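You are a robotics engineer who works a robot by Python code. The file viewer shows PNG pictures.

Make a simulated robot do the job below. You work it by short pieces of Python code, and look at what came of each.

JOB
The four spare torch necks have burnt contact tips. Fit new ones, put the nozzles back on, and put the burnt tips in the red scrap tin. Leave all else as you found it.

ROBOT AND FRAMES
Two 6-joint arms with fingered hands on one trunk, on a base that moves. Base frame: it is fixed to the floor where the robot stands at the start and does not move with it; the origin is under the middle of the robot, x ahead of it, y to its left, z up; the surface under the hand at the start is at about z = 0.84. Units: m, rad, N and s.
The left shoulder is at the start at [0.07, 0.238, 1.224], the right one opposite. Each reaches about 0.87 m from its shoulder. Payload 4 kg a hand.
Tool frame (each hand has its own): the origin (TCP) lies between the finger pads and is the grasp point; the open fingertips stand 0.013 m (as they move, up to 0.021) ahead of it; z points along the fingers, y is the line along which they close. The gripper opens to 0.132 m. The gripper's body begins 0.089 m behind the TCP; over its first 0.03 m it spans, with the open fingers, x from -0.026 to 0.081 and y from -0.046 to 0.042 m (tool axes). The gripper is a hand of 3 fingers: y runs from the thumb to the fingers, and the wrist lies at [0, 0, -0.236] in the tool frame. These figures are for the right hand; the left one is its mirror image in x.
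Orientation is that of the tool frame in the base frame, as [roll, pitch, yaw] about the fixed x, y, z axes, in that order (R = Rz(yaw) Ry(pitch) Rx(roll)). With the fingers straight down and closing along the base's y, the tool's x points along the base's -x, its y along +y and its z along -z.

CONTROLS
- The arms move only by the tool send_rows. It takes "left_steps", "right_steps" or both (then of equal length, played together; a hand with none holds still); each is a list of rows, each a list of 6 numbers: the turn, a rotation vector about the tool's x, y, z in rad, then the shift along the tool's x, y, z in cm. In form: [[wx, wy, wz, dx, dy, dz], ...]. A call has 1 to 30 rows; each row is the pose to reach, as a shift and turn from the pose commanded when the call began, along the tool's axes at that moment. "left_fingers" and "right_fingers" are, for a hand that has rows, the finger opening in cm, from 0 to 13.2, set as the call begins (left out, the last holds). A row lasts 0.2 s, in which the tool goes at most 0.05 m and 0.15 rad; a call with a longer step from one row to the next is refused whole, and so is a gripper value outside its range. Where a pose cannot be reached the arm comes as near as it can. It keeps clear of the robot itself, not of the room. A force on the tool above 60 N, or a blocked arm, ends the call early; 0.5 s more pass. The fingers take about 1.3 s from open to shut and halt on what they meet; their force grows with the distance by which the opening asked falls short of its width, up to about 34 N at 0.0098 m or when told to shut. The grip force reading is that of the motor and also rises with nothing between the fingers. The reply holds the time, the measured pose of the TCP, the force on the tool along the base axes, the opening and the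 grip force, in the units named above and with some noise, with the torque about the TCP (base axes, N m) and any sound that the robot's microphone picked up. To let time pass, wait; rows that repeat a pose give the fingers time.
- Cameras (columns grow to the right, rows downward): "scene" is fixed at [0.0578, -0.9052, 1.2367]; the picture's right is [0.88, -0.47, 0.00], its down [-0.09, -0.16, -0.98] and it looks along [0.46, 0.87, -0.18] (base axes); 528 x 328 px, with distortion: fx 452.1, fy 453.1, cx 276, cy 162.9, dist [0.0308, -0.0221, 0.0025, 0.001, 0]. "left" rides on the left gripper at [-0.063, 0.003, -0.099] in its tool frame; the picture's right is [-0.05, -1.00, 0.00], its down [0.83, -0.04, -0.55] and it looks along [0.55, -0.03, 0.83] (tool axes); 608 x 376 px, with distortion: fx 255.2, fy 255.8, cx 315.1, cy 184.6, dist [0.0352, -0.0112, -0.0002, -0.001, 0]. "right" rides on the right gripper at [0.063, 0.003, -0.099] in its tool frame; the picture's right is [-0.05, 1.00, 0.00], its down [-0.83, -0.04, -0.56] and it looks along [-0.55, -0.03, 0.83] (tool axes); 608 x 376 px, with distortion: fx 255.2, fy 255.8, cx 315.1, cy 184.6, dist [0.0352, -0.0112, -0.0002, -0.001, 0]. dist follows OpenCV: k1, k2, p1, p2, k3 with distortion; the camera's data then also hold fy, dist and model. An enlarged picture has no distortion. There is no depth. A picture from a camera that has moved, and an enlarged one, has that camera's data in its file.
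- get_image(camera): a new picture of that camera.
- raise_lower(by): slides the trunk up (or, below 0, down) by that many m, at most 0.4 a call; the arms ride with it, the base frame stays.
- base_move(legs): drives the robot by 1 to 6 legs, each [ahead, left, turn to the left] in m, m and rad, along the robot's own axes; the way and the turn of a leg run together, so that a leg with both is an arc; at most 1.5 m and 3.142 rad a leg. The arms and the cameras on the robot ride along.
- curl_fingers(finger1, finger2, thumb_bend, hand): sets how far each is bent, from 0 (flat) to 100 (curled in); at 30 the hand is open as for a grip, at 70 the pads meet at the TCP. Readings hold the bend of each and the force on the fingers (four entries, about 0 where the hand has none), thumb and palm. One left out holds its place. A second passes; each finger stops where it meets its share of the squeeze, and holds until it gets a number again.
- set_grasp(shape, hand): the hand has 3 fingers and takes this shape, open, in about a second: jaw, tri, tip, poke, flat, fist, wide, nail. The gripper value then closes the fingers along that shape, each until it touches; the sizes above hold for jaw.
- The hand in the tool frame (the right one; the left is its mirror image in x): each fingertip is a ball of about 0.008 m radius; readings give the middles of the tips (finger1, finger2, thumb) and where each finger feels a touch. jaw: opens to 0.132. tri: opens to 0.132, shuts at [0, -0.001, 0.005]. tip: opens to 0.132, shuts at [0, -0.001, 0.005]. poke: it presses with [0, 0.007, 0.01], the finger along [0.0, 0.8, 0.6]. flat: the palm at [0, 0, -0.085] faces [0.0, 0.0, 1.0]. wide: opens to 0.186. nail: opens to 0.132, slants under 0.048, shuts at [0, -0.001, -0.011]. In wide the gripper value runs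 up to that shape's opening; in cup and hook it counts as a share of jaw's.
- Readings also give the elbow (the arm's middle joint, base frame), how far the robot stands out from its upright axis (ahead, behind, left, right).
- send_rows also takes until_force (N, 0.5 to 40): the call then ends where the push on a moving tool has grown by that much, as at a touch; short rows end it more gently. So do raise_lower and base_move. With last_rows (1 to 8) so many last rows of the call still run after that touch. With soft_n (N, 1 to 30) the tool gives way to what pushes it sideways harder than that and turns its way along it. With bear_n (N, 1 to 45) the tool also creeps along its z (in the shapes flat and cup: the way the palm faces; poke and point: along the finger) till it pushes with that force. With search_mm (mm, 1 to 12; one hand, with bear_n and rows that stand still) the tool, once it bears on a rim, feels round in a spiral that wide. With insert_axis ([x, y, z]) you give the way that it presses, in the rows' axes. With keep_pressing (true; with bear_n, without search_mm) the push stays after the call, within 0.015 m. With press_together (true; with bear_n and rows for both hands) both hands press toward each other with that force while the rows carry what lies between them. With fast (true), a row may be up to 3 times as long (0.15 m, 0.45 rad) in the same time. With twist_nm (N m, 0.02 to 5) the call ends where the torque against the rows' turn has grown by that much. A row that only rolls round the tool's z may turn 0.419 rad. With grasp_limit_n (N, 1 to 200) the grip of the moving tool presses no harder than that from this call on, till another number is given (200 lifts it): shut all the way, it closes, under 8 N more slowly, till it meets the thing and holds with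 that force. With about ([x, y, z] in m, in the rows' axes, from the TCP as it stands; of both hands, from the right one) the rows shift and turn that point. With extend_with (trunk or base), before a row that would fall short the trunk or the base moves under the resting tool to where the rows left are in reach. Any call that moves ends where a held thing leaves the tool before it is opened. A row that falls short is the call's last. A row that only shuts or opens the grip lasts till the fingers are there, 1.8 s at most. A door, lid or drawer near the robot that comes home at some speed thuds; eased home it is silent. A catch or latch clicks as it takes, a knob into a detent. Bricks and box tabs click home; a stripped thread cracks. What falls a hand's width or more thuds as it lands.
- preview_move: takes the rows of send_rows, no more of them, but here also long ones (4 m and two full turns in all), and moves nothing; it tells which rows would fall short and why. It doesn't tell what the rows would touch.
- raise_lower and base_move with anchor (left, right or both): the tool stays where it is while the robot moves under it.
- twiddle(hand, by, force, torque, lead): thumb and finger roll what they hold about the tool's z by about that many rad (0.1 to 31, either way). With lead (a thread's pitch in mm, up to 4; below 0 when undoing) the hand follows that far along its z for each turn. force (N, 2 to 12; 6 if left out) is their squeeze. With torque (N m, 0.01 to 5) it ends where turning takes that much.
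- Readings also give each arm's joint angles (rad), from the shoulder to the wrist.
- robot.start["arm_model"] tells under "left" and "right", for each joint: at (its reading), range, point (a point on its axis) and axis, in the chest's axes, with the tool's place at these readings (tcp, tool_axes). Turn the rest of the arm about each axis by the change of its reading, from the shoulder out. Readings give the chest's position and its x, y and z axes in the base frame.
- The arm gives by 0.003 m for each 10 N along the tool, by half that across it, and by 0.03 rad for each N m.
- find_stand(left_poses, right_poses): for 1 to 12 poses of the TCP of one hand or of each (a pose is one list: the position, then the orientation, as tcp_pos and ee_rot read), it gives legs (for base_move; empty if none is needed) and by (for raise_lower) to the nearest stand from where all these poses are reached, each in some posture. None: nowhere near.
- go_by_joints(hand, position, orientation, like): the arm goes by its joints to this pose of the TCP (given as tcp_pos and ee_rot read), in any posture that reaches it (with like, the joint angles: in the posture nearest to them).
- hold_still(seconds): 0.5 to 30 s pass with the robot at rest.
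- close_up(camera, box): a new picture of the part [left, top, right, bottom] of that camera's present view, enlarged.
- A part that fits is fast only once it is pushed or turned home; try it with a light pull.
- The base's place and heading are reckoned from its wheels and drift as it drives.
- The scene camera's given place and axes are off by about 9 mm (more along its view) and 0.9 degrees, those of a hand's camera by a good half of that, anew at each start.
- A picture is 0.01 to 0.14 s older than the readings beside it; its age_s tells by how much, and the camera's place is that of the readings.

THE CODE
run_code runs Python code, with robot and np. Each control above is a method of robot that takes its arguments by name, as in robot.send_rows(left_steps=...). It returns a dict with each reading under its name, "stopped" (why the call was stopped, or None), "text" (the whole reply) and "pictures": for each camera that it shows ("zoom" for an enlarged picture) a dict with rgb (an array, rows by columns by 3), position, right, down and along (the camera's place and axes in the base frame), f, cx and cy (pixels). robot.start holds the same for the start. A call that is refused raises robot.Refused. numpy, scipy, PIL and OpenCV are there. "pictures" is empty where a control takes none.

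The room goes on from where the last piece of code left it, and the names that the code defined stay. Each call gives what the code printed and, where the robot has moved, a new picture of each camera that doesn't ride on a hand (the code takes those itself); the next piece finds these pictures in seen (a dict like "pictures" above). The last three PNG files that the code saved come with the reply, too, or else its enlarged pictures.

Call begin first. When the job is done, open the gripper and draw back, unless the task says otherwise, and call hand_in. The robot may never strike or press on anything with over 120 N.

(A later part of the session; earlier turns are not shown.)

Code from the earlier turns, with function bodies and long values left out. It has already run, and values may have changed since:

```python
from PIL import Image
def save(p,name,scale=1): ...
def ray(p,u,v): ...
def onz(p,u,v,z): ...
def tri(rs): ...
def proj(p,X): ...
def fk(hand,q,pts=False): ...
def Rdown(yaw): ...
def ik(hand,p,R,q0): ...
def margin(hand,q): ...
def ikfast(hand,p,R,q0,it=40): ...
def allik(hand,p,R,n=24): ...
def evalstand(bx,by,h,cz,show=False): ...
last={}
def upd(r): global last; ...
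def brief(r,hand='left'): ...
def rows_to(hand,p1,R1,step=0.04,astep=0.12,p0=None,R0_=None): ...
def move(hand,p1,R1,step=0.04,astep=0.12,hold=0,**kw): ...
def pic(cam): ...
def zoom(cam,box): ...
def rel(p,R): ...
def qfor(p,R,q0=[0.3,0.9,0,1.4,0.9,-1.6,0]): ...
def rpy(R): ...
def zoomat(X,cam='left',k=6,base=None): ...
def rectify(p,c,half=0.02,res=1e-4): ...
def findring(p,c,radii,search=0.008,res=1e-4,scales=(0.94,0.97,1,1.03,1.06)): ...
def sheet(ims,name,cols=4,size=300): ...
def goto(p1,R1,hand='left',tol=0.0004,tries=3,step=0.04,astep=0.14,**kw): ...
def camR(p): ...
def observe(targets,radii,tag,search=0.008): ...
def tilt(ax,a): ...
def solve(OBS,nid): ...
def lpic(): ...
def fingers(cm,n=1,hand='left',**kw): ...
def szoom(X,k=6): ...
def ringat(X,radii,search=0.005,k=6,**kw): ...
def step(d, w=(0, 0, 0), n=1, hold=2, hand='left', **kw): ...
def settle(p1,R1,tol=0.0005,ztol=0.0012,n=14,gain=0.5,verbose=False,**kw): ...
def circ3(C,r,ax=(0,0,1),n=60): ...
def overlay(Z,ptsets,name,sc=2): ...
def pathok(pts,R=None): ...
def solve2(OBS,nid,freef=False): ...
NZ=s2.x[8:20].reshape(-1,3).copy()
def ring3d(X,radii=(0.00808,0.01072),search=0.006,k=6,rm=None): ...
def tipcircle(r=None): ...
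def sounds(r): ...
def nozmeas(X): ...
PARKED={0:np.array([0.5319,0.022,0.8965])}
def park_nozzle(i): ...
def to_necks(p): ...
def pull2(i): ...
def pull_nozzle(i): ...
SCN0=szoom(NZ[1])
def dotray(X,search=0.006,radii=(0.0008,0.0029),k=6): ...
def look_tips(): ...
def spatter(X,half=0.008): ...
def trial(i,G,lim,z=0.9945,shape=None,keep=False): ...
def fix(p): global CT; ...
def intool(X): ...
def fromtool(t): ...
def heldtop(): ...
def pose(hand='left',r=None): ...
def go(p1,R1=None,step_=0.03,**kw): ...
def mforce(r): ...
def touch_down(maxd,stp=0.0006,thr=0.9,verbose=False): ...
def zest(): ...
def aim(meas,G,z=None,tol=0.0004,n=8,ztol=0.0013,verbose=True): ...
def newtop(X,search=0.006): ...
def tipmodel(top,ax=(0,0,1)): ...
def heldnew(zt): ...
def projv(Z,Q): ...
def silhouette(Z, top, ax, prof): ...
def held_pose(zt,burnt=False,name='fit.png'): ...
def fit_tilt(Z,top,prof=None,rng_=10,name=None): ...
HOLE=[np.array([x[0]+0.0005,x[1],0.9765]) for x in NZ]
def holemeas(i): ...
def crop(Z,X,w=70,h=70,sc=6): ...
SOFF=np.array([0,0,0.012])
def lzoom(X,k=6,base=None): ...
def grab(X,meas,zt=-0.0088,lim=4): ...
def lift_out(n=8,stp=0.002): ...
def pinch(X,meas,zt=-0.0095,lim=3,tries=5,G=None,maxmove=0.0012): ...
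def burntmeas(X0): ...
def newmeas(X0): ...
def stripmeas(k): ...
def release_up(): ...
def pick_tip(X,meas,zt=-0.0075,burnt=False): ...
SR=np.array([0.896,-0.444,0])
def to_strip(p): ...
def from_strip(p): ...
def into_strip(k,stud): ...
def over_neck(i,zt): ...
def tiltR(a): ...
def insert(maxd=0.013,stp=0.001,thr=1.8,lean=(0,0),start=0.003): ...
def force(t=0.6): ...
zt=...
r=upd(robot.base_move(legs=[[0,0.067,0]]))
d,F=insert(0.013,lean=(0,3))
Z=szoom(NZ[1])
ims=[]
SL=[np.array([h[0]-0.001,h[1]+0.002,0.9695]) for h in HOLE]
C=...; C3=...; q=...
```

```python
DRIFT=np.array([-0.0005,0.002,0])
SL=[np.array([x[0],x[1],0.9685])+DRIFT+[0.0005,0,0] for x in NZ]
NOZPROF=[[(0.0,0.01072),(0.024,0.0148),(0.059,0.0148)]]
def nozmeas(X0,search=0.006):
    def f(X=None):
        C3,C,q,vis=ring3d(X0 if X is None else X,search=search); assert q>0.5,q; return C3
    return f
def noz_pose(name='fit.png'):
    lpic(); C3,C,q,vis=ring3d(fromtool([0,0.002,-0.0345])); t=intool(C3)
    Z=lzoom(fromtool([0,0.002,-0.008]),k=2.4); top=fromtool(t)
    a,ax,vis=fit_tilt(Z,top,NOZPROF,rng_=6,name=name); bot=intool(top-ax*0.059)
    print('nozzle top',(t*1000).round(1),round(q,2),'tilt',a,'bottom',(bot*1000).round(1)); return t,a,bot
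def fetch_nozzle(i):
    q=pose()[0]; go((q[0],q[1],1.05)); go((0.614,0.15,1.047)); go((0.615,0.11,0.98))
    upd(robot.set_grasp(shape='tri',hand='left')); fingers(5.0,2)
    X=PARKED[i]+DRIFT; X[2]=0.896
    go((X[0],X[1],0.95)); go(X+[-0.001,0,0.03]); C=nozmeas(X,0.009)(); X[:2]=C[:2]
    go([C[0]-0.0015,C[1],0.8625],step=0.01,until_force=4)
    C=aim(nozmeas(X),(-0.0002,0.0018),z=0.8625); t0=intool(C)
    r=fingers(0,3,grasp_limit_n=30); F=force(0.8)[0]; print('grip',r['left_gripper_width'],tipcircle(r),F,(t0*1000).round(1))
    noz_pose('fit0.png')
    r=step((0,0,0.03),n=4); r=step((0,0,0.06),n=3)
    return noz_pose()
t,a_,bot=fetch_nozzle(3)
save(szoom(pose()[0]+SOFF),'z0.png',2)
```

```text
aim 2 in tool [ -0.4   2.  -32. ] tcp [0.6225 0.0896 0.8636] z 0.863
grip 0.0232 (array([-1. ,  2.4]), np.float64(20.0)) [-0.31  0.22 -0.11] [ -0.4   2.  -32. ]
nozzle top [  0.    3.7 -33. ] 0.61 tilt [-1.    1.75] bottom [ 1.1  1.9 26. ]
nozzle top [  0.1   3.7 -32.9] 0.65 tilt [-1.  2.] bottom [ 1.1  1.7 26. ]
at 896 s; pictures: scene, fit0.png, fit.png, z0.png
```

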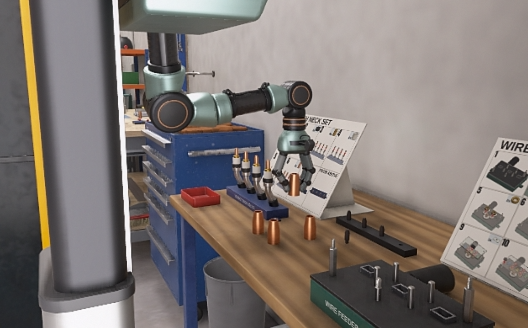

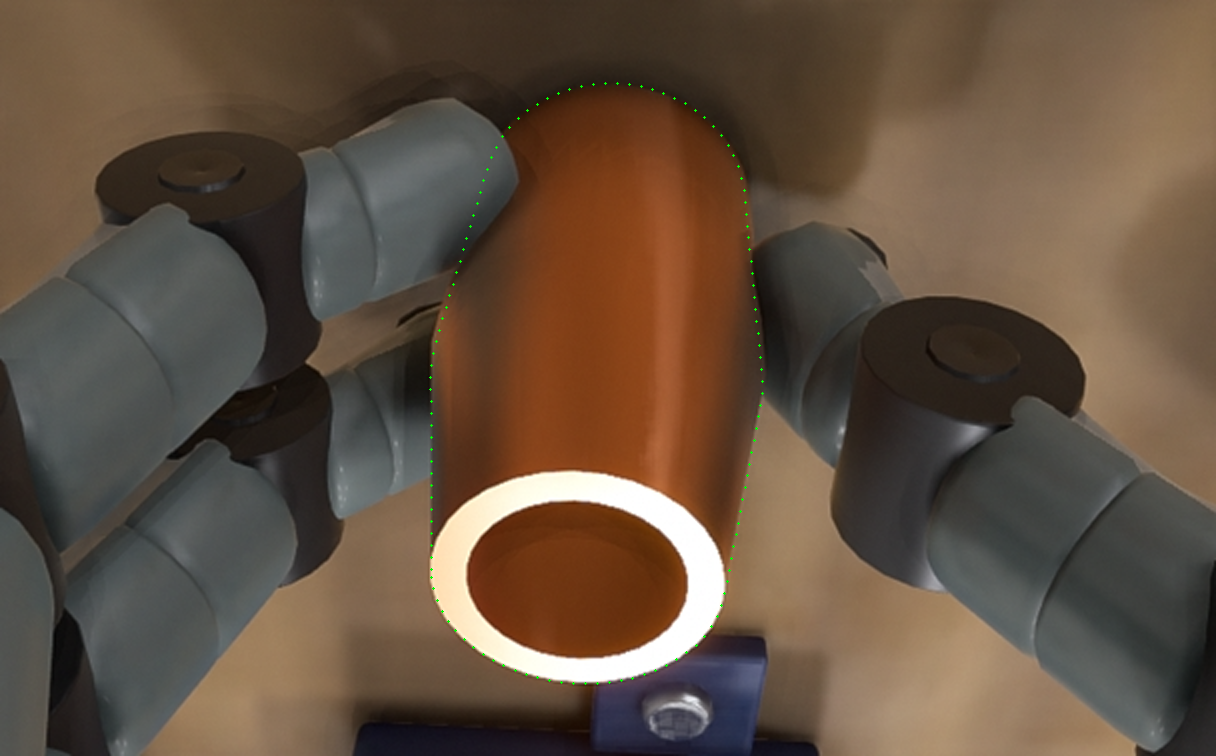

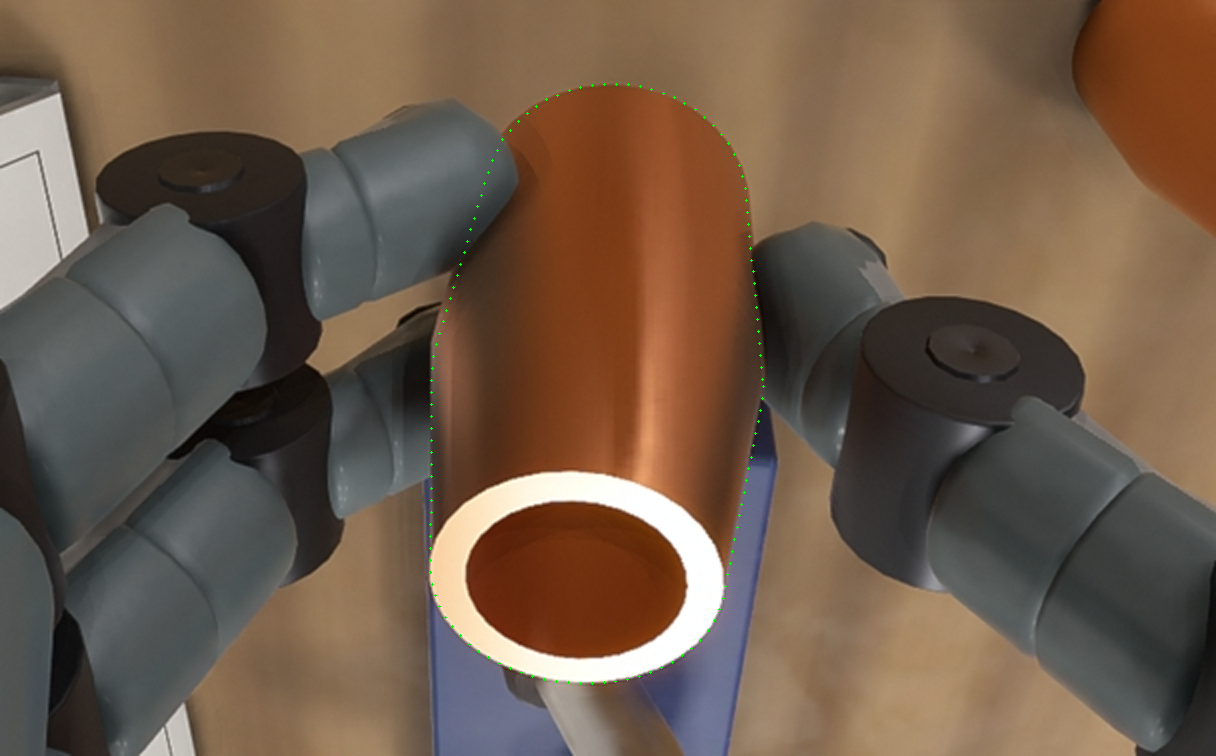

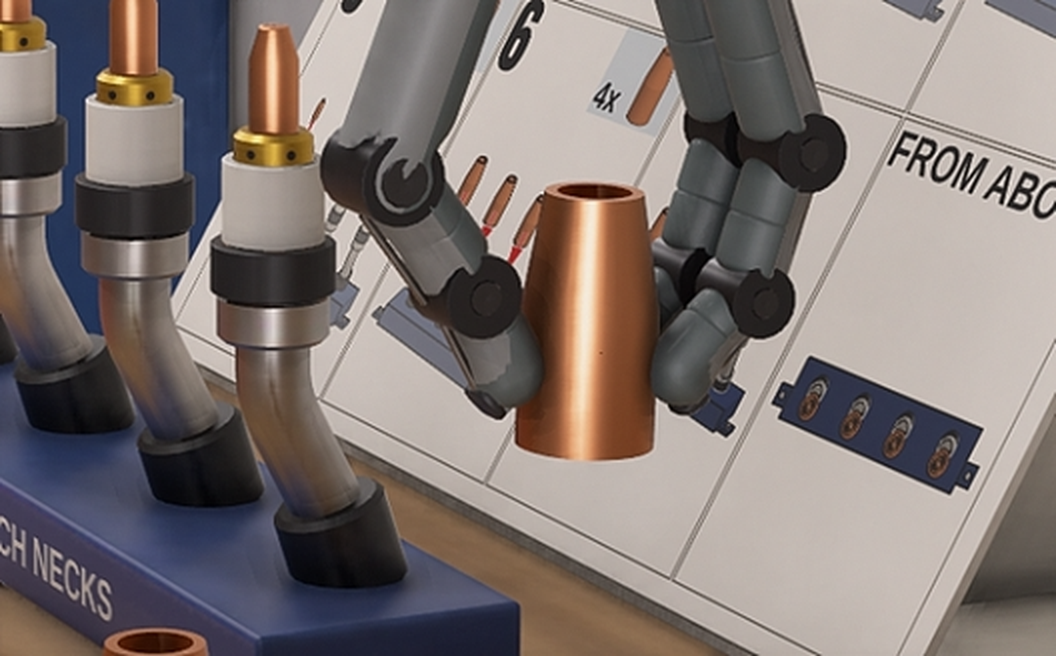

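```python
def over_sleeve(i):
    go((0.617,0.11,0.985)); go((0.614,0.15,1.05)); go((SL[i][0]-0.002,SL[i][1],1.052))
    t,a,bot=noz_pose(); assert np.abs(a).max()<5.5
    w=tiltR(a); step((0,0,0),w,n=2)
    for k in range(7):
        C3,C,q,vis=ring3d(SL[i],radii=(0.01233,),search=0.006); assert q>0.4,q
        Cc=(C3+C)/2; e=Cc-fromtool(bot); gap=-e[2]; e[2]=0
        if np.hypot(*e[:2])<0.00035: break
        step(e*0.8,hold=1)
    print('aligned',k,(e*1000).round(1),'q',round(q,2),'gap',round(gap,4),C3,C,'axis',(fromtool(t)-fromtool(bot))/0.059)
    r=step((0,0,-(gap-0.003)),n=12,until_force=3); print(sounds(r))
    Z=szoom(SL[i]+SOFF); Image.fromarray(crop(Z,SL[i]+SOFF+[0,0,0.015],90,90,5)).save('z0.png')
over_sleeve(3)
```

```text
nozzle top [ -0.3   3.2 -33.1] 0.84 tilt [-1.5  1.5] bottom [ 1.2  1.7 25.8]
Traceback (most recent call last):
  File "code79", line 14, in <module>
    over_sleeve(3)
    ~~~~~~~~~~~^^^
  File "code79", line 7, in over_sleeve
    C3,C,q,vis=ring3d(SL[i],radii=(0.01233,),search=0.006); assert q>0.4,q
                                                                   ^^^^^
AssertionError: 0.39166666666666666
at 903 s; pictures: scene, fit.png
```

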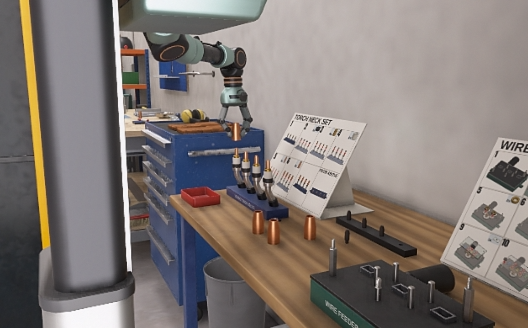

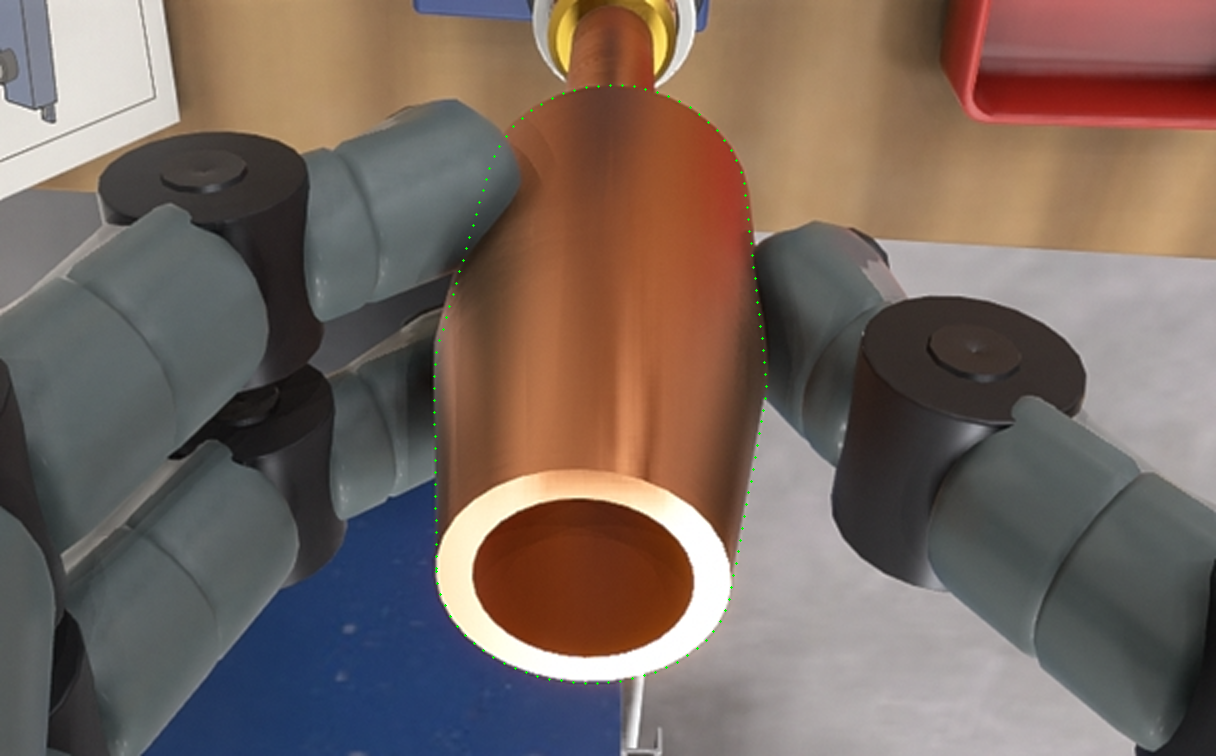

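```python
ims=[]
for sc in [(0.94,0.97,1,1.03,1.06),(0.99,1,1.01)]:
    C,rr,q,vis=ringat(SL[3],[0.01233],search=0.005,scales=sc); print(C,rr,q); ims.append(vis)
C,rr,q,vis=ringat(SL[3]+[0,0,0.008],[0.00804],search=0.004,scales=(0.99,1,1.01)); print(C,rr,q); ims.append(vis)
sheet(ims,'s.png',3,440)
```

```text
[0.6167 0.4588 0.9685] [0.0123] 0.7666666666666667
[0.6167 0.4588 0.9685] [0.0123] 0.7833333333333333
[0.617  0.4589 0.9765] [0.008] 0.6833333333333333
at 903 s; pictures: s.png
```

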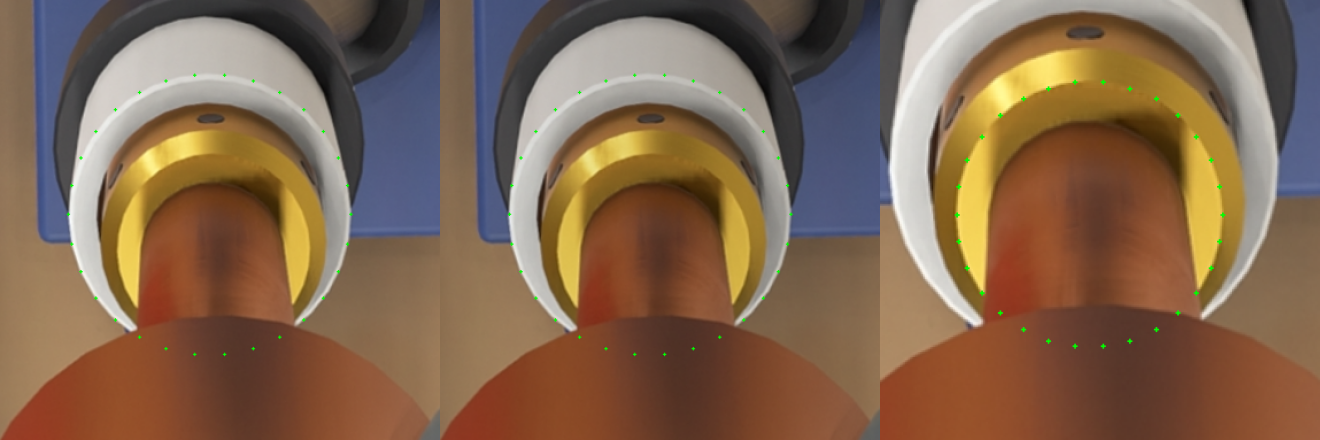

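```python
def sleeve(i):
    best=None
    for s_ in (0.004,0.003,0.005):
        Z=lzoom(SL[i]); C,rr,q,vis=findring(Z,SL[i],[0.01233],s_,scales=(0.99,1,1.01))
        if q>0.55: break
    assert q>0.5,q
    C3=Z['position']+(C-Z['position'])*0.01233/rr[0]
    return (C+C3)/2,q
def align_sleeve(i,t,bot):
    for k in range(7):
        Cc,q=sleeve(i); e=Cc-fromtool(bot); gap=-e[2]; e[2]=0
        if np.hypot(*e[:2])<0.00035: break
        step(e*0.8,hold=1)
    print('aligned',k,(e*1000).round(1),'q',round(q,2),'gap',round(gap,4),Cc,'axis',(fromtool(t)-fromtool(bot))/0.059)
    r=step((0,0,-(gap-0.003)),n=12,until_force=3); print(sounds(r))
    Z=szoom(SL[i]+SOFF); Image.fromarray(crop(Z,SL[i]+SOFF+[0,0,0.015],90,90,5)).save('z0.png')
def over_sleeve(i):
    go((0.617,0.11,0.985)); go((0.614,0.15,1.05)); go((SL[i][0]-0.002,SL[i][1],1.052))
    t,a,bot=noz_pose(); assert np.abs(a).max()<5.5
    w=tiltR(a); step((0,0,0),w,n=2)
    align_sleeve(i,t,bot)
align_sleeve(3,np.array([-0.3,3.2,-33.1])/1000,np.array([1.2,1.7,25.8])/1000)
```

```text
aligned 5 [0.2 0.1 0. ] q 0.78 gap 0.0574 [0.6175 0.4589 0.9682] axis [-0.0027 -0.0004  0.9989]
[]
at 908 s; pictures: scene, z0.png
```

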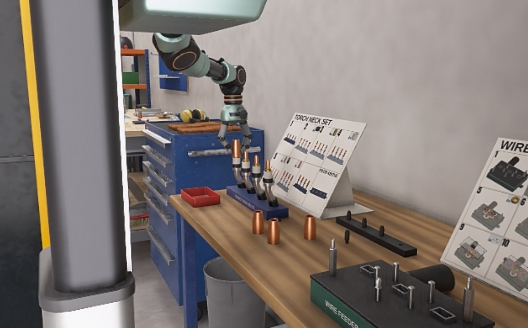

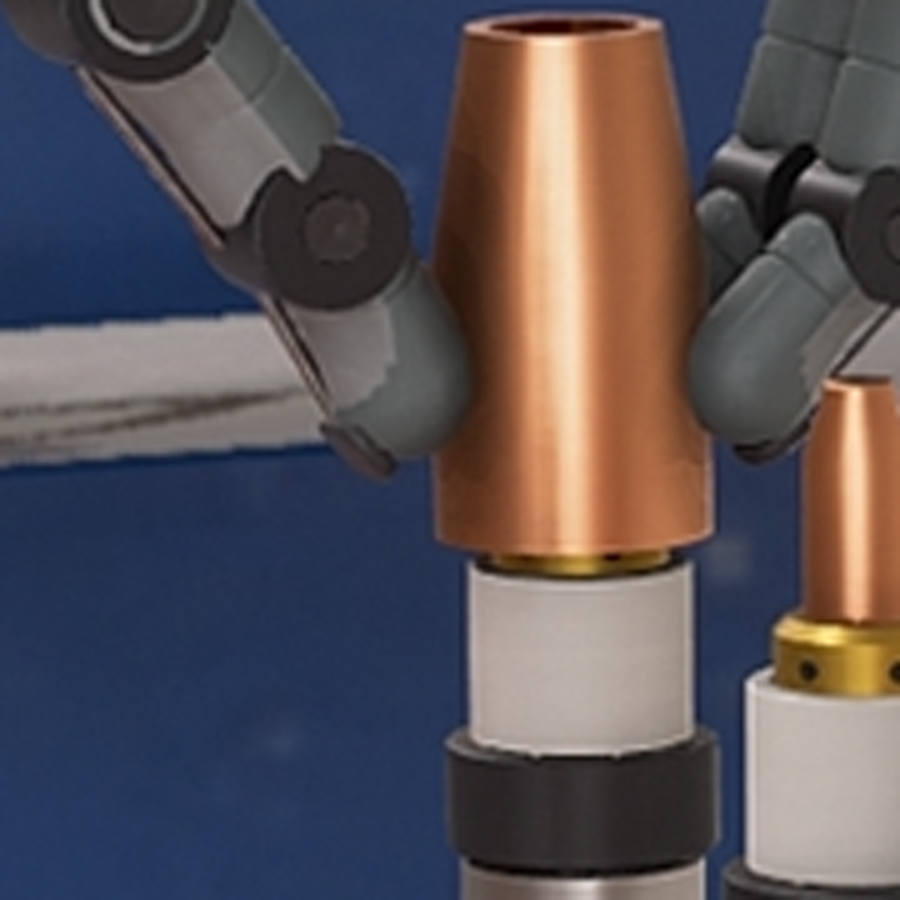

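```python
def slide_on(maxd=0.032,fmax=16):
    F0=force(1.0)[0]; d=0; log=[]; lat=np.zeros(3); clicked=False
    while d<maxd:
        stp=0.0015 if d<0.018 else 0.001
        r=step(lat+[0,0,-stp],hold=4); d+=stp; F=mforce(r)-F0; s=sounds(r); log.append('%.1f:%s%s'%(d*1000,F.round(1),s or ''))
        lat=np.array([F[0],F[1],0])*0.00015 if np.hypot(*F[:2])>1 else np.zeros(3)
        if any('click' in x or 'snap' in x for x in s): clicked=True
        if d<0.013 and F[2]>4: print('early contact'); break
        if F[2]>fmax or r['stopped']: break
    print(' '.join(log)); return d,F,clicked
step(0.0007*SR,hold=2)
d,F,ck=slide_on()
Z=szoom(SL[3]+SOFF); Image.fromarray(crop(Z,SL[3]+SOFF+[0,0,0.005],90,90,5)).save('z0.png')
```

```text
1.5:[-0.2  0.5  0.1] 3.0:[ 0.1 -0.  -0. ] 4.5:[ 0.2  0.3 -0. ] 6.0:[0.1 0.3 0.1] 7.5:[0.  0.4 0.2] 9.0:[-0.4  0.1  0.1] 10.5:[-0.2  0.3 -0. ] 12.0:[-0.1  0.3  0.1] 13.5:[-0.2  1.5  0.6] 15.0:[-1.1  1.3  1.3] 16.5:[-0.5  0.9  3.5] 18.0:[-0.2  0.6  4. ] 19.0:[0.4 1.7 3.9] 20.0:[0.  1.  4.8] 21.0:[-1.2  1.1  6.1] 22.0:[-0.7  1.   7. ] 23.0:[-0.1  0.5  7.9] 24.0:[ 0.3 -0.1  9.6] 25.0:[ 0.1 -0.  10.7] 26.0:[-0.1  0.3 10.7] 27.0:[-1.3  0.1 12.4] 28.0:[-1.5  0.4 10.1]['heard: snap'] 29.0:[-0.6 -0.1 10.2] 30.0:[-0.1 -0.4 10.6] 31.0:[ 0.8  0.7 13. ] 32.0:[ 0.1 -0.3 13.7]
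at 939 s; pictures: scene, z0.png
```

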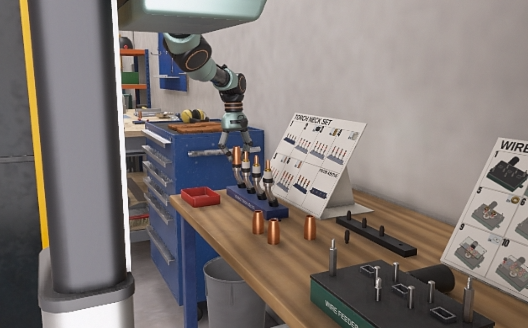

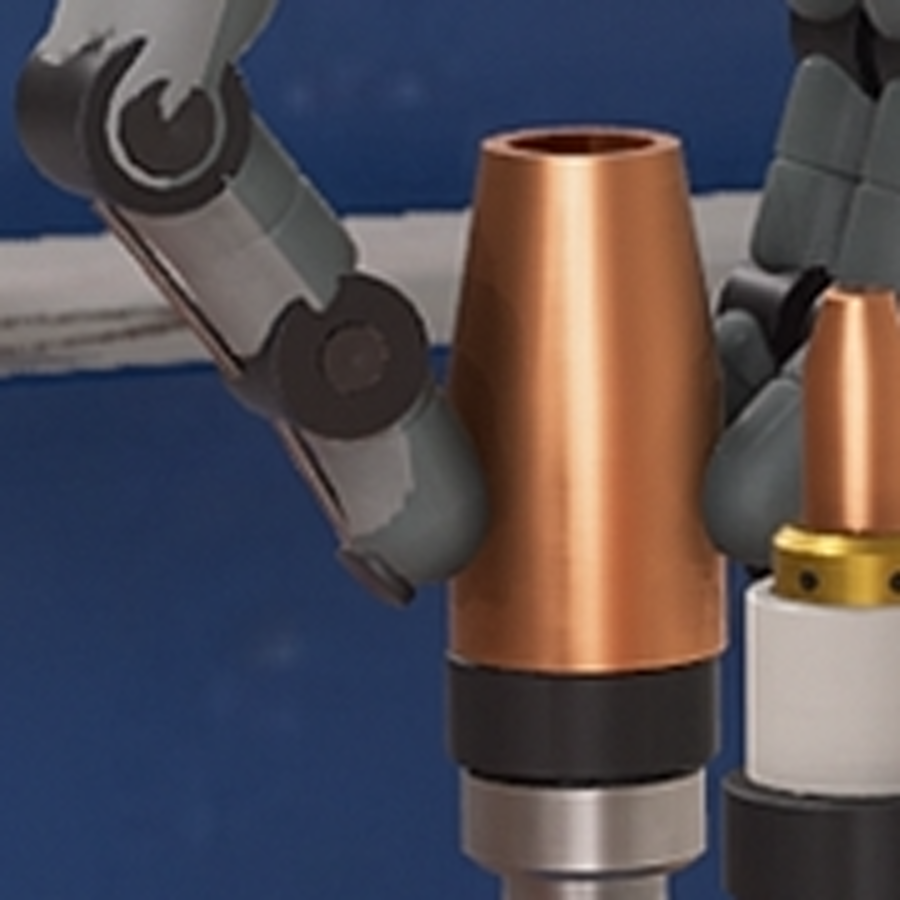

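```python
def finish_nozzle(i):
    log=[]
    for k in range(16):
        r=step((0,0,0.001),hold=3); F=mforce(r); log.append('%.1f%s'%(F[2],sounds(r) or ''))
        if F[2]<-3.0: break
    held=F[2]<-3.0
    for k in range(16):
        r=step((0,0,-0.001),hold=3); F=mforce(r); log.append('%.1f%s'%(F[2],sounds(r) or ''))
        if F[2]>12: break
    for k in range(8):
        r=step((0,0,0.001),hold=3); F=mforce(r); log.append('%.1f%s'%(F[2],sounds(r) or ''))
        if F[2]<4: break
    print('held',held,' '.join(log))
    fingers(5.0,3); step((0,0,0.07),n=6)
    C3,C,q,vis=ring3d(NZ[i]+DRIFT); print('seated top',C3,q,'was',NZ[i])
finish_nozzle(3)
t,a_,bot=fetch_nozzle(2)
over_sleeve(2)
```

```text
held True 11.5 9.8 9.7 8.3 6.6 3.3 1.3 -0.2 -2.2 -2.3 -3.7 -3.1 -1.0 0.1 2.3 2.5 5.1 5.5 9.1 10.1 10.3 12.0 10.2 9.3 7.2 5.9 4.1 4.0 3.4
seated top [0.6181 0.458  1.0081] 1.0 was [0.6176 0.4572 1.0083]
aim 1 in tool [ -0.1   1.6 -33.6] tcp [0.625  0.0096 0.861 ] z 0.8617
grip 0.0224 (array([-0.6,  2.1]), np.float64(20.9)) [ 0.   -0.28  0.23] [ -0.1   1.6 -33.6]
nozzle top [  0.3   3.9 -34.1] 0.39 tilt [-0.5   2.75] bottom [ 0.9  1.1 24.8]
nozzle top [  1.8   4.1 -32.3] 0.44 tilt [1.25 3.25] bottom [ 0.5  0.7 26.6]
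t=991.1 left p [0.6175 0.0974 0.9826] rpy [ 3.14  -0.001  1.569] F [-0.5, 0.3, 0.4] T [0.01, 0.0, -0.02] w 0.0003 g 9.5 stop: stopped in row 5 (left hand): the held thing left the tool; the commanded pose is now the measured one
   >> left joints allow a turn about the tool's z of: [2.967, -2.793] | heard: thud | stopped in row 5 (left hand): the held thing left the tool; the commanded pose is now the measured one
Traceback (most recent call last):
  File "code83", line 19, in <module>
    over_sleeve(2)
    ~~~~~~~~~~~^^^
  File "code81", line 19, in over_sleeve
    go((0.617,0.11,0.985)); go((0.614,0.15,1.05)); go((SL[i][0]-0.002,SL[i][1],1.052))
    ~~^^^^^^^^^^^^^^^^^^^^
  File "code52", line 10, in go
    if r['stopped']: brief(r); raise RuntimeError('stopped: '+str(r['stopped']))
                               ^^^^^^^^^^^^^^^^^^^^^^^^^^^^^^^^^^^^^^^^^^^^^^^^^
RuntimeError: stopped: stopped in row 5 (left hand): the held thing left the tool; the commanded pose is now the measured one
at 991 s; pictures: scene, fit0.png, fit.png
```

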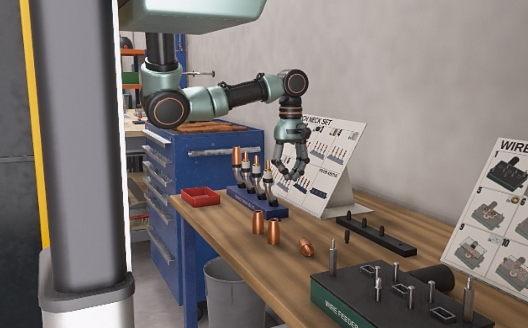

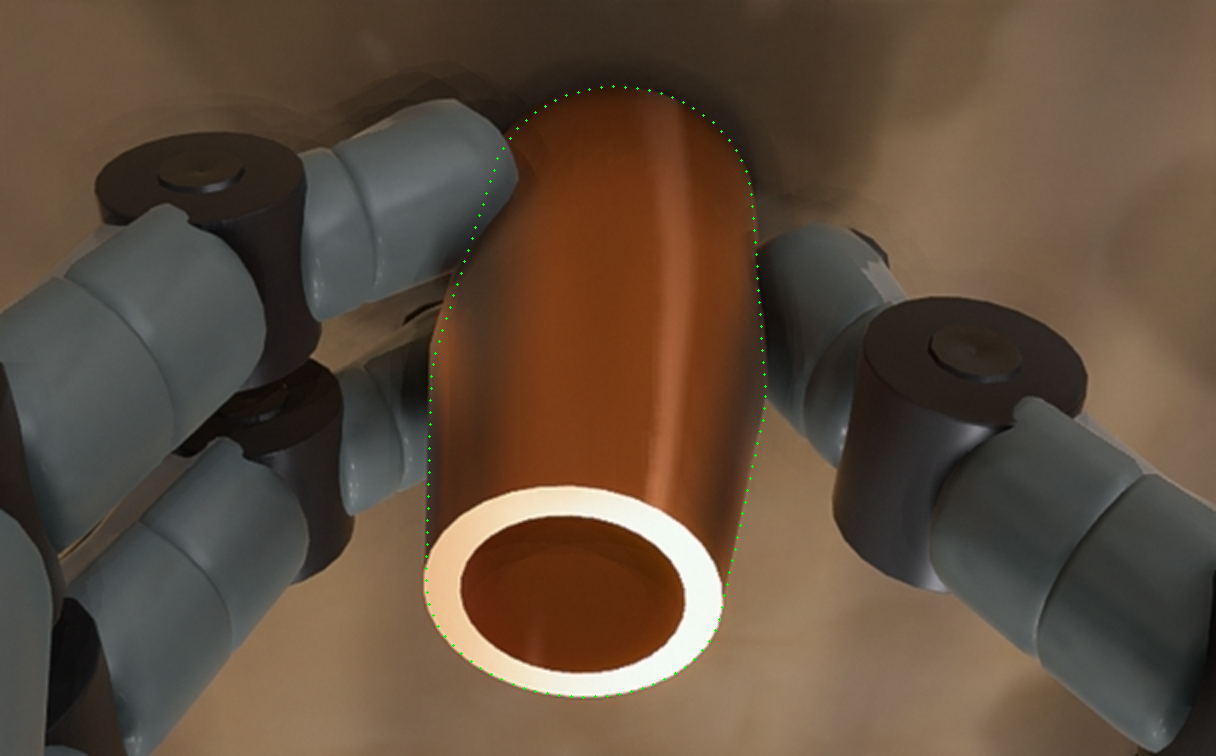

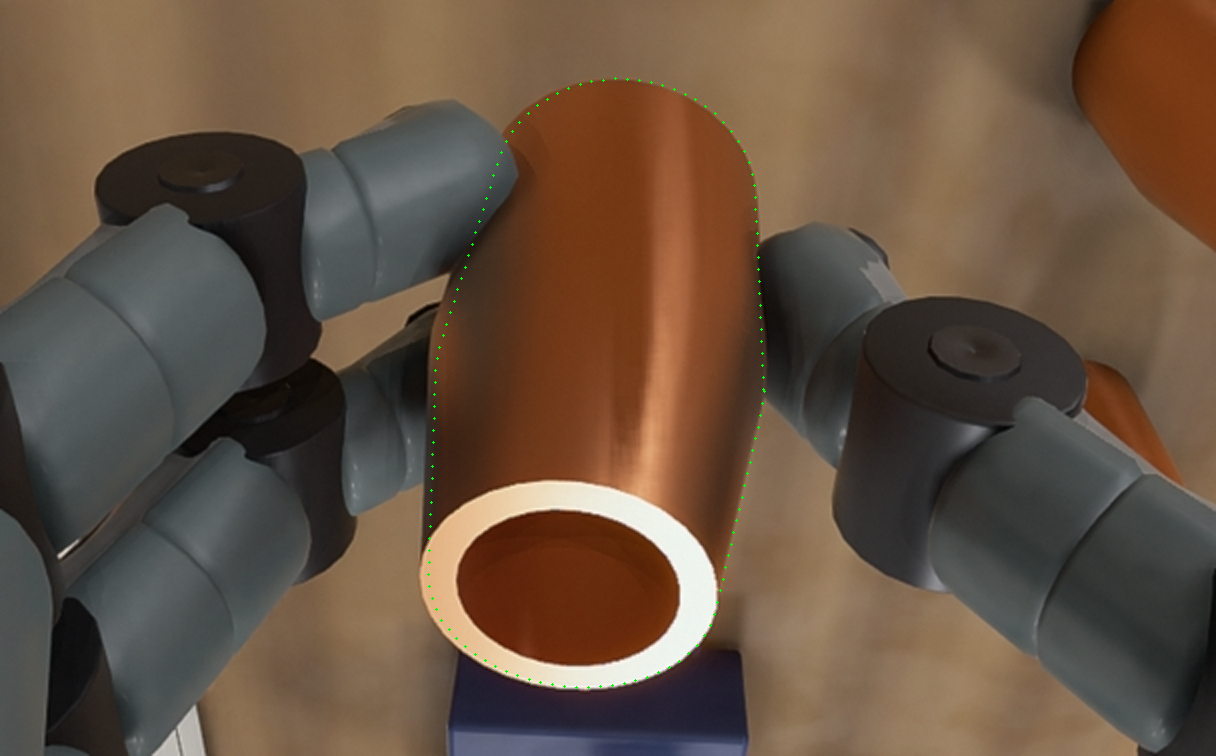

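```python
print(last['text'])
a=zoom('scene',[240,190,420,290]); 
r=upd(robot.hold_still(seconds=0.5))
b=zoom('scene',[240,190,420,290])
save(a,'a.png',2); save(b,'b.png',2); save(lpic(),'c.png',2)
```

```text
time: 991.1
left_tcp_pos: [0.6175, 0.0974, 0.9826]
left_ee_rot: [3.14, -0.001, 1.569]
left_ft_force: [-0.5, 0.3, 0.4]
left_ft_torque: [0.01, 0.0, -0.02]
left_gripper_width: 0.0003
left_grip_force: 9.5
left_shape: tri
left_bend: [70.0, 71.0, 70.0]
left_finger forces: [0.0, 0.0, 0.1, 0.1, 0.0, 0.1]
left_fingertips: [[-0.0116, 0.0075, 0.0052], [0.0115, 0.0059, 0.0066], [-0.0006, -0.0078, 0.0037]]
left_joint angles: [-0.024, 0.389, 0.0, 1.841, 0.4, -1.794, 0.112]
left_elbow: [0.3025, 0.1213, 1.1751]
right_tcp_pos: [0.5636, -0.6414, 1.4092]
right_ee_rot: [3.139, -0.003, 3.137]
right_ft_force: [0.5, 0.1, 0.2]
right_ft_torque: [0.01, 0.0, -0.02]
right_gripper_width: 0.1318
right_grip_force: 0.1
right_shape: jaw
right_bend: [30.0, 30.0, 30.0]
right_finger forces: [0.1, 0.0, 0.0, 0.0, 0.0, 0.0]
right_fingertips: [[0.0124, 0.0745, 0.0042], [-0.0119, 0.074, 0.0047], [0.0001, -0.075, 0.0033]]
right_joint angles: [0.227, 2.142, 0.0, 2.075, 2.18, -1.513, -1.154]
right_elbow: [0.26, -0.7426, 1.6499]
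left joints allow a turn about the tool's z of: [2.967, -2.793]
trunk travel left (down, up): [-0.918, 0.022]
robot x, y, heading: [0.2059, -0.2369, -0.009]
stands out: [0.458, 0.241, 0.422, 0.588]
chest position: [0.2082, -0.2376, 1.4723]
chest axes: [[1.0, -0.0085, -0.0016], [0.0085, 1.0, 0.0012], [0.0016, -0.0012, 1.0]]
heard: thud
stopped in row 5 (left hand): the held thing left the tool; the commanded pose is now the measured one
at 992 s; pictures: scene, a.png, b.png, c.png
```

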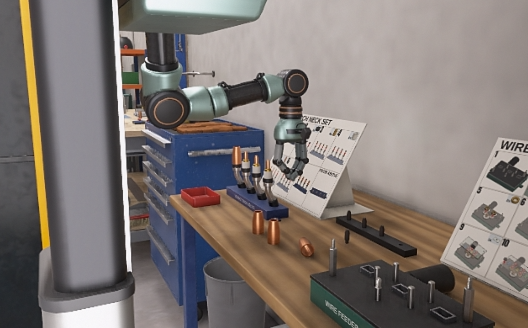

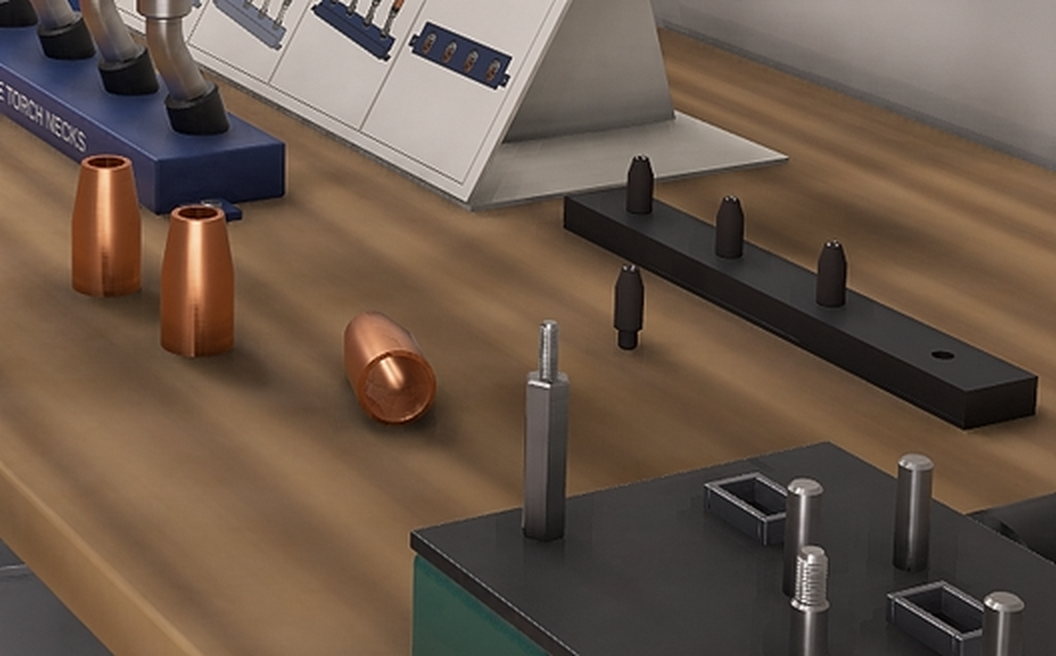

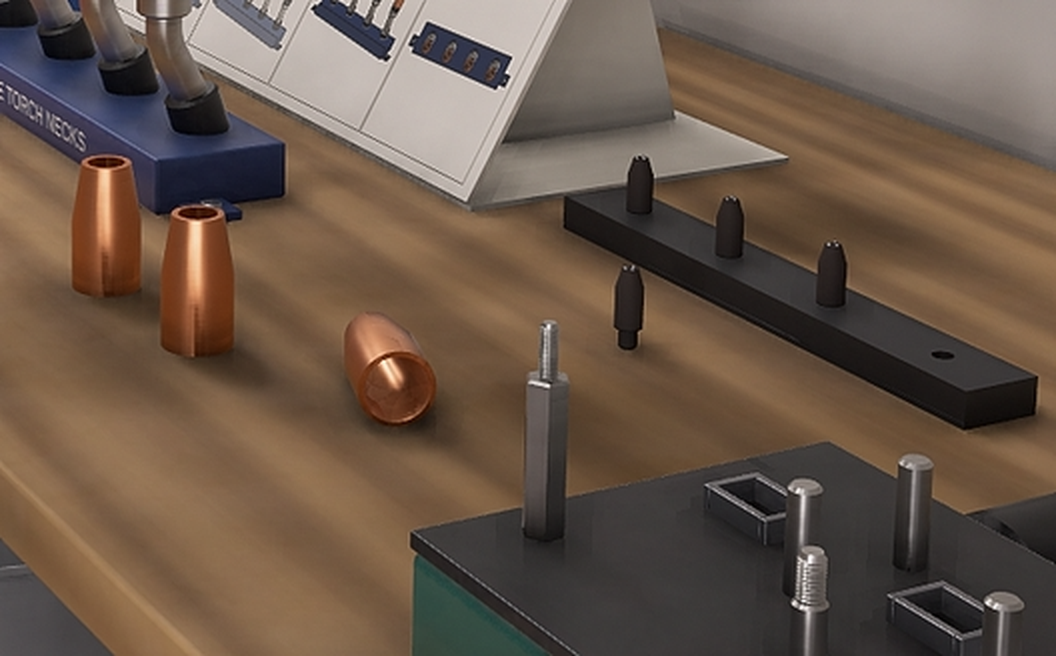

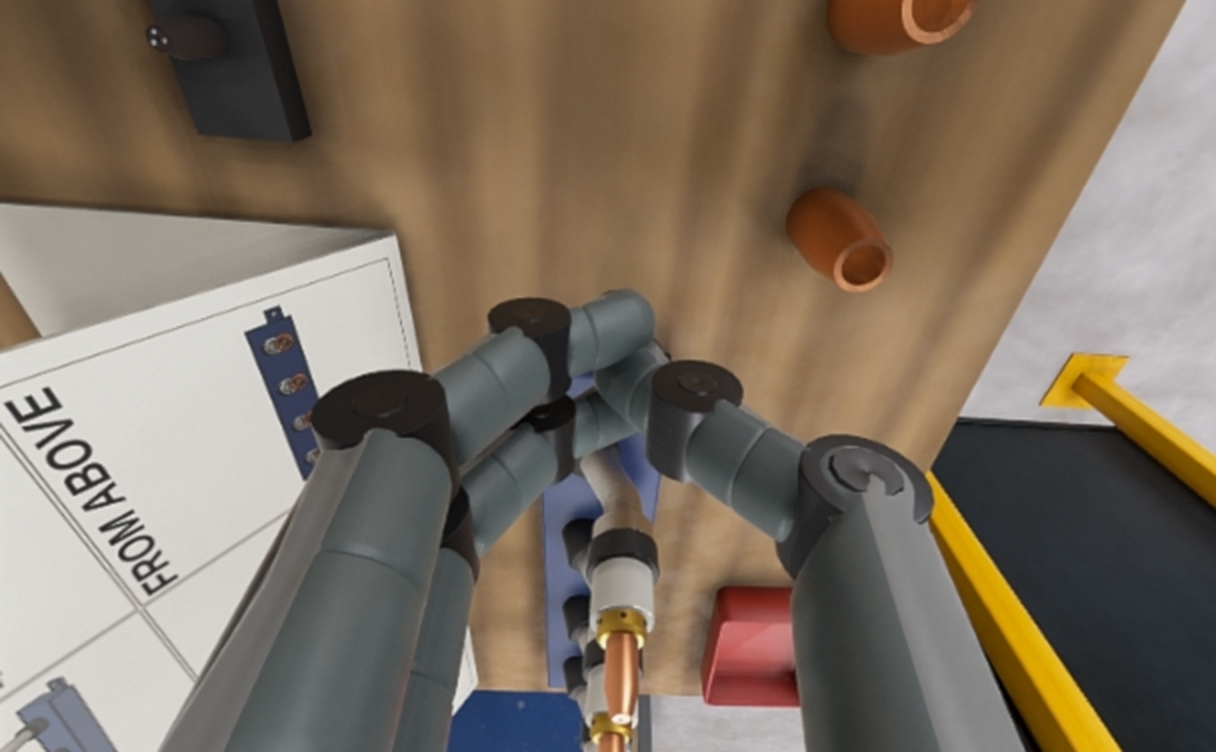

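```python
def state():
    lpic(); C3,C,q,vis=ring3d(fromtool([0,0.002,-0.0335])); r=last
    print(' top',(intool(C3)*1000).round(1),round(q,2),'g',r['left_grip_force'],'w',r['left_gripper_width'],r['left_finger forces'],(np.array(r['left_fingertips'])*1000).round(1).tolist(),'Fz',mforce(r)[2])
    return intool(C3)
def grip_standing(X,lim=20,z=0.8625,G=(-0.0002,0.0018)):
    X=X.copy()
    go((X[0],X[1],0.95)); go(X+[-0.001,0,0.03]); C=nozmeas(X,0.009)(); X[:2]=C[:2]
    go([C[0]-0.0015,C[1],z],step=0.01,until_force=4)
    C=aim(nozmeas(X),G,z=z)
    r=fingers(0,3,grasp_limit_n=lim); state()
fingers(5.0,2)
X=PARKED[1]+DRIFT; X[2]=0.896
grip_standing(X,lim=30)
upd(robot.hold_still(seconds=1)); state()
step((0,0,0.004),n=2); state()
for k in range(4):
    upd(robot.hold_still(seconds=1.5)); state()
for d in [(0,0.03,0),(0,-0.03,0),(0,0.03,0),(0,-0.03,0)]:
    step(d,n=1); state()
```

```text
aim 2 in tool [ -0.    1.9 -32.2] tcp [0.5276 0.1025 0.8627] z 0.8633
 top [ -0.2   3.9 -32.2] 0.93 g 23.1 w 0.0226 [10.4, 11.2, 0.1, 0.1, 18.9, 0.0] [[-11.8, 19.9, 5.2], [11.9, 19.3, 5.0], [-0.5, -18.2, 3.7]] Fz 0.19
 top [  0.4   4.2 -32. ] 0.68 g 26.0 w 0.0225 [12.8, 13.3, 0.0, 0.0, 22.6, 0.0] [[-11.8, 19.9, 5.2], [11.9, 19.3, 5.0], [0.1, -18.2, 3.8]] Fz 0.05
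 top [  0.8   4.2 -31.8] 0.64 g 25.8 w 0.0225 [13.0, 13.2, 0.0, 0.0, 22.6, 0.0] [[-11.8, 19.9, 5.2], [11.9, 19.3, 5.0], [0.1, -18.2, 3.8]] Fz -0.79
 top [  0.9   4.2 -31.7] 0.55 g 25.6 w 0.0225 [13.5, 13.2, 0.0, 0.0, 23.3, 0.0] [[-11.8, 19.9, 5.2], [11.9, 19.3, 5.0], [0.1, -18.2, 3.8]] Fz -1.08
 top [  1.    4.1 -31.7] 0.54 g 26.0 w 0.0225 [13.6, 13.3, 0.0, 0.1, 23.3, 0.0] [[-11.8, 19.9, 5.2], [11.9, 19.3, 5.0], [0.1, -18.2, 3.8]] Fz -0.75
 top [  1.    4.1 -31.7] 0.55 g 25.6 w 0.0225 [13.6, 13.3, 0.1, 0.0, 23.3, 0.1] [[-11.8, 19.9, 5.2], [11.9, 19.3, 5.0], [0.1, -18.2, 3.8]] Fz -0.74
 top [  0.6   3.5 -32. ] 0.81 g 25.3 w 0.0226 [13.3, 13.5, 0.0, 0.0, 23.1, 0.1] [[-12.4, 20.1, 4.6], [11.7, 18.4, 5.2], [0.8, -18.5, 4.4]] Fz -0.95
 top [  1.2   3.  -31.8] 0.72 g 29.3 w 0.023 [16.5, 15.7, 0.1, 0.0, 27.5, 0.0] [[-12.0, 19.1, 3.7], [11.7, 18.4, 5.2], [0.8, -18.5, 4.4]] Fz -0.88
 top [  1.2   3.  -31.8] 0.67 g 29.6 w 0.023 [16.6, 15.8, 0.0, 0.0, 27.4, 0.0] [[-12.0, 19.1, 3.7], [11.7, 18.4, 5.2], [0.8, -18.5, 4.4]] Fz -0.74
 top [  1.1   3.  -31.8] 0.71 g 30.8 w 0.023 [16.8, 16.0, 0.0, 0.0, 27.4, 0.0] [[-12.0, 19.1, 3.7], [11.7, 18.4, 5.2], [0.8, -18.5, 4.4]] Fz -1.4
 top [  1.2   2.9 -31.6] 0.62 g 29.8 w 0.023 [17.0, 16.1, 0.0, 0.1, 27.4, 0.0] [[-12.0, 19.1, 3.7], [11.7, 18.4, 5.2], [0.8, -18.5, 4.4]] Fz -0.54
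at 1013 s; pictures: scene, 2691_zoom.png, 2696_zoom.png, 2701_zoom.png
```

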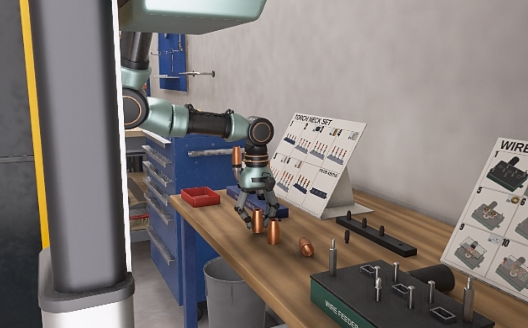

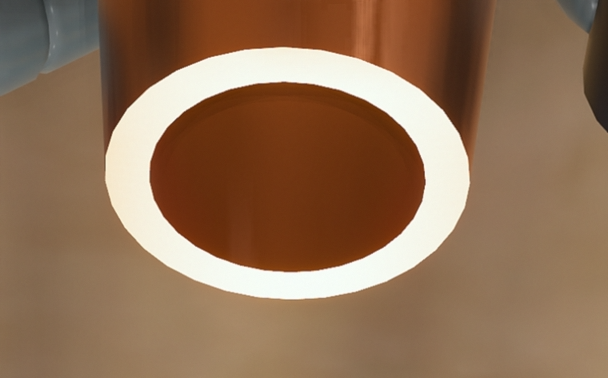

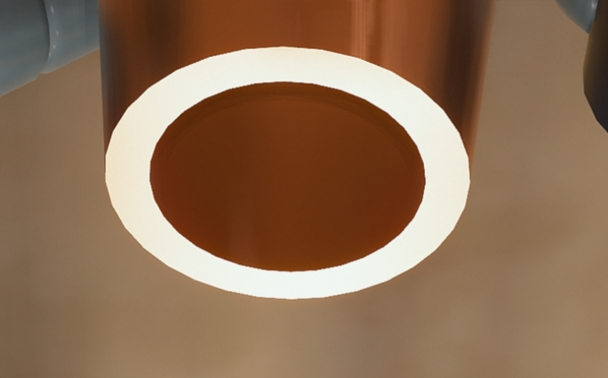

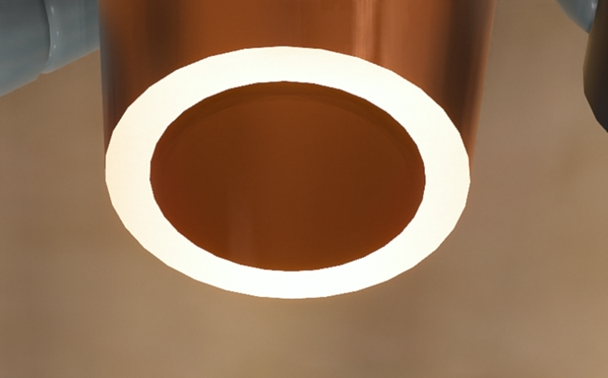

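```python
r=step((0,0,0),hold=3,grasp_limit_n=14); t0=state()
upd(robot.hold_still(seconds=2)); t1=state()
def carry(pts,t0,tolz=0.0012,R1=None):
    for p in pts:
        go(p,R1,step=0.015); t=state()
        if abs(t[2]-t0[2])>tolz+0.0008 or np.hypot(*(t-t0)[:2])>0.003: raise RuntimeError('creeping')
def over_sleeve(i,t0):
    q=pose()[0]
    carry([(q[0],q[1],0.885),(q[0],q[1],0.935),(0.617,0.11,0.985),(0.614,0.15,1.05),(SL[i][0]-0.002,SL[i][1],1.052)],t0)
    t,a,bot=noz_pose(); assert np.abs(a).max()<5.5
    w=tiltR(a); step((0,0,0),w,n=2)
    align_sleeve(i,t,bot)
over_sleeve(1,t1)
```

```text
top [  4.1   1.5 -29.3] 0.45 g 14.3 w 0.0223 [9.1, 8.8, 0.0, 0.0, 13.4, 0.0] [[-12.0, 19.1, 3.7], [11.7, 18.4, 5.2], [0.5, -18.2, 3.7]] Fz -1.0
 top [  4.8   1.3 -28.9] 0.28 g 14.3 w 0.0223 [8.7, 7.9, 0.0, 0.1, 12.3, 0.0] [[-12.0, 19.1, 3.7], [11.7, 18.4, 5.2], [0.5, -18.2, 3.7]] Fz -0.96
 top [  4.5   1.1 -29.1] 0.28 g 14.0 w 0.0223 [8.7, 8.0, 0.0, 0.0, 12.3, 0.0] [[-12.0, 19.1, 3.7], [11.7, 18.4, 5.2], [0.5, -18.2, 3.7]] Fz -0.3
 top [  5.    1.  -28.7] 0.31 g 14.3 w 0.0223 [8.5, 8.0, 0.0, 0.0, 12.1, 0.1] [[-11.3, 20.9, 3.3], [11.7, 18.4, 5.2], [0.5, -18.2, 3.7]] Fz -1.3
 top [  4.1   2.5 -29.2] 0.37 g 13.7 w 0.0224 [8.3, 8.4, 0.0, 0.0, 12.2, 0.0] [[-11.3, 20.9, 3.3], [11.7, 18.4, 5.2], [0.5, -18.2, 3.7]] Fz -1.0
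 top [  3.8   2.2 -29.5] 0.35 g 14.1 w 0.0224 [8.3, 8.3, 0.0, 0.0, 12.2, 0.0] [[-11.3, 20.9, 3.3], [11.7, 18.4, 5.2], [0.5, -18.2, 3.7]] Fz -1.2
 top [  3.5   2.3 -29.7] 0.35 g 14.0 w 0.0224 [8.5, 8.4, 0.0, 0.0, 12.1, 0.1] [[-11.3, 20.9, 3.3], [11.7, 18.4, 5.2], [0.5, -18.2, 3.7]] Fz -1.8
nozzle top [  3.3   2.5 -29.9] 0.34 tilt [3.25 0.25] bottom [-0.1  2.2 29. ]
Traceback (most recent call last):
  File "code86", line 14, in <module>
    over_sleeve(1,t1)
    ~~~~~~~~~~~^^^^^^
  File "code86", line 13, in over_sleeve
    align_sleeve(i,t,bot)
    ~~~~~~~~~~~~^^^^^^^^^
  File "code81", line 12, in align_sleeve
    Cc,q=sleeve(i); e=Cc-fromtool(bot); gap=-e[2]; e[2]=0
         ~~~~~~^^^
  File "code81", line 7, in sleeve
    assert q>0.5,q
           ^^^^^
AssertionError: 0.4583333333333333
at 1028 s; pictures: scene, fit.png
```

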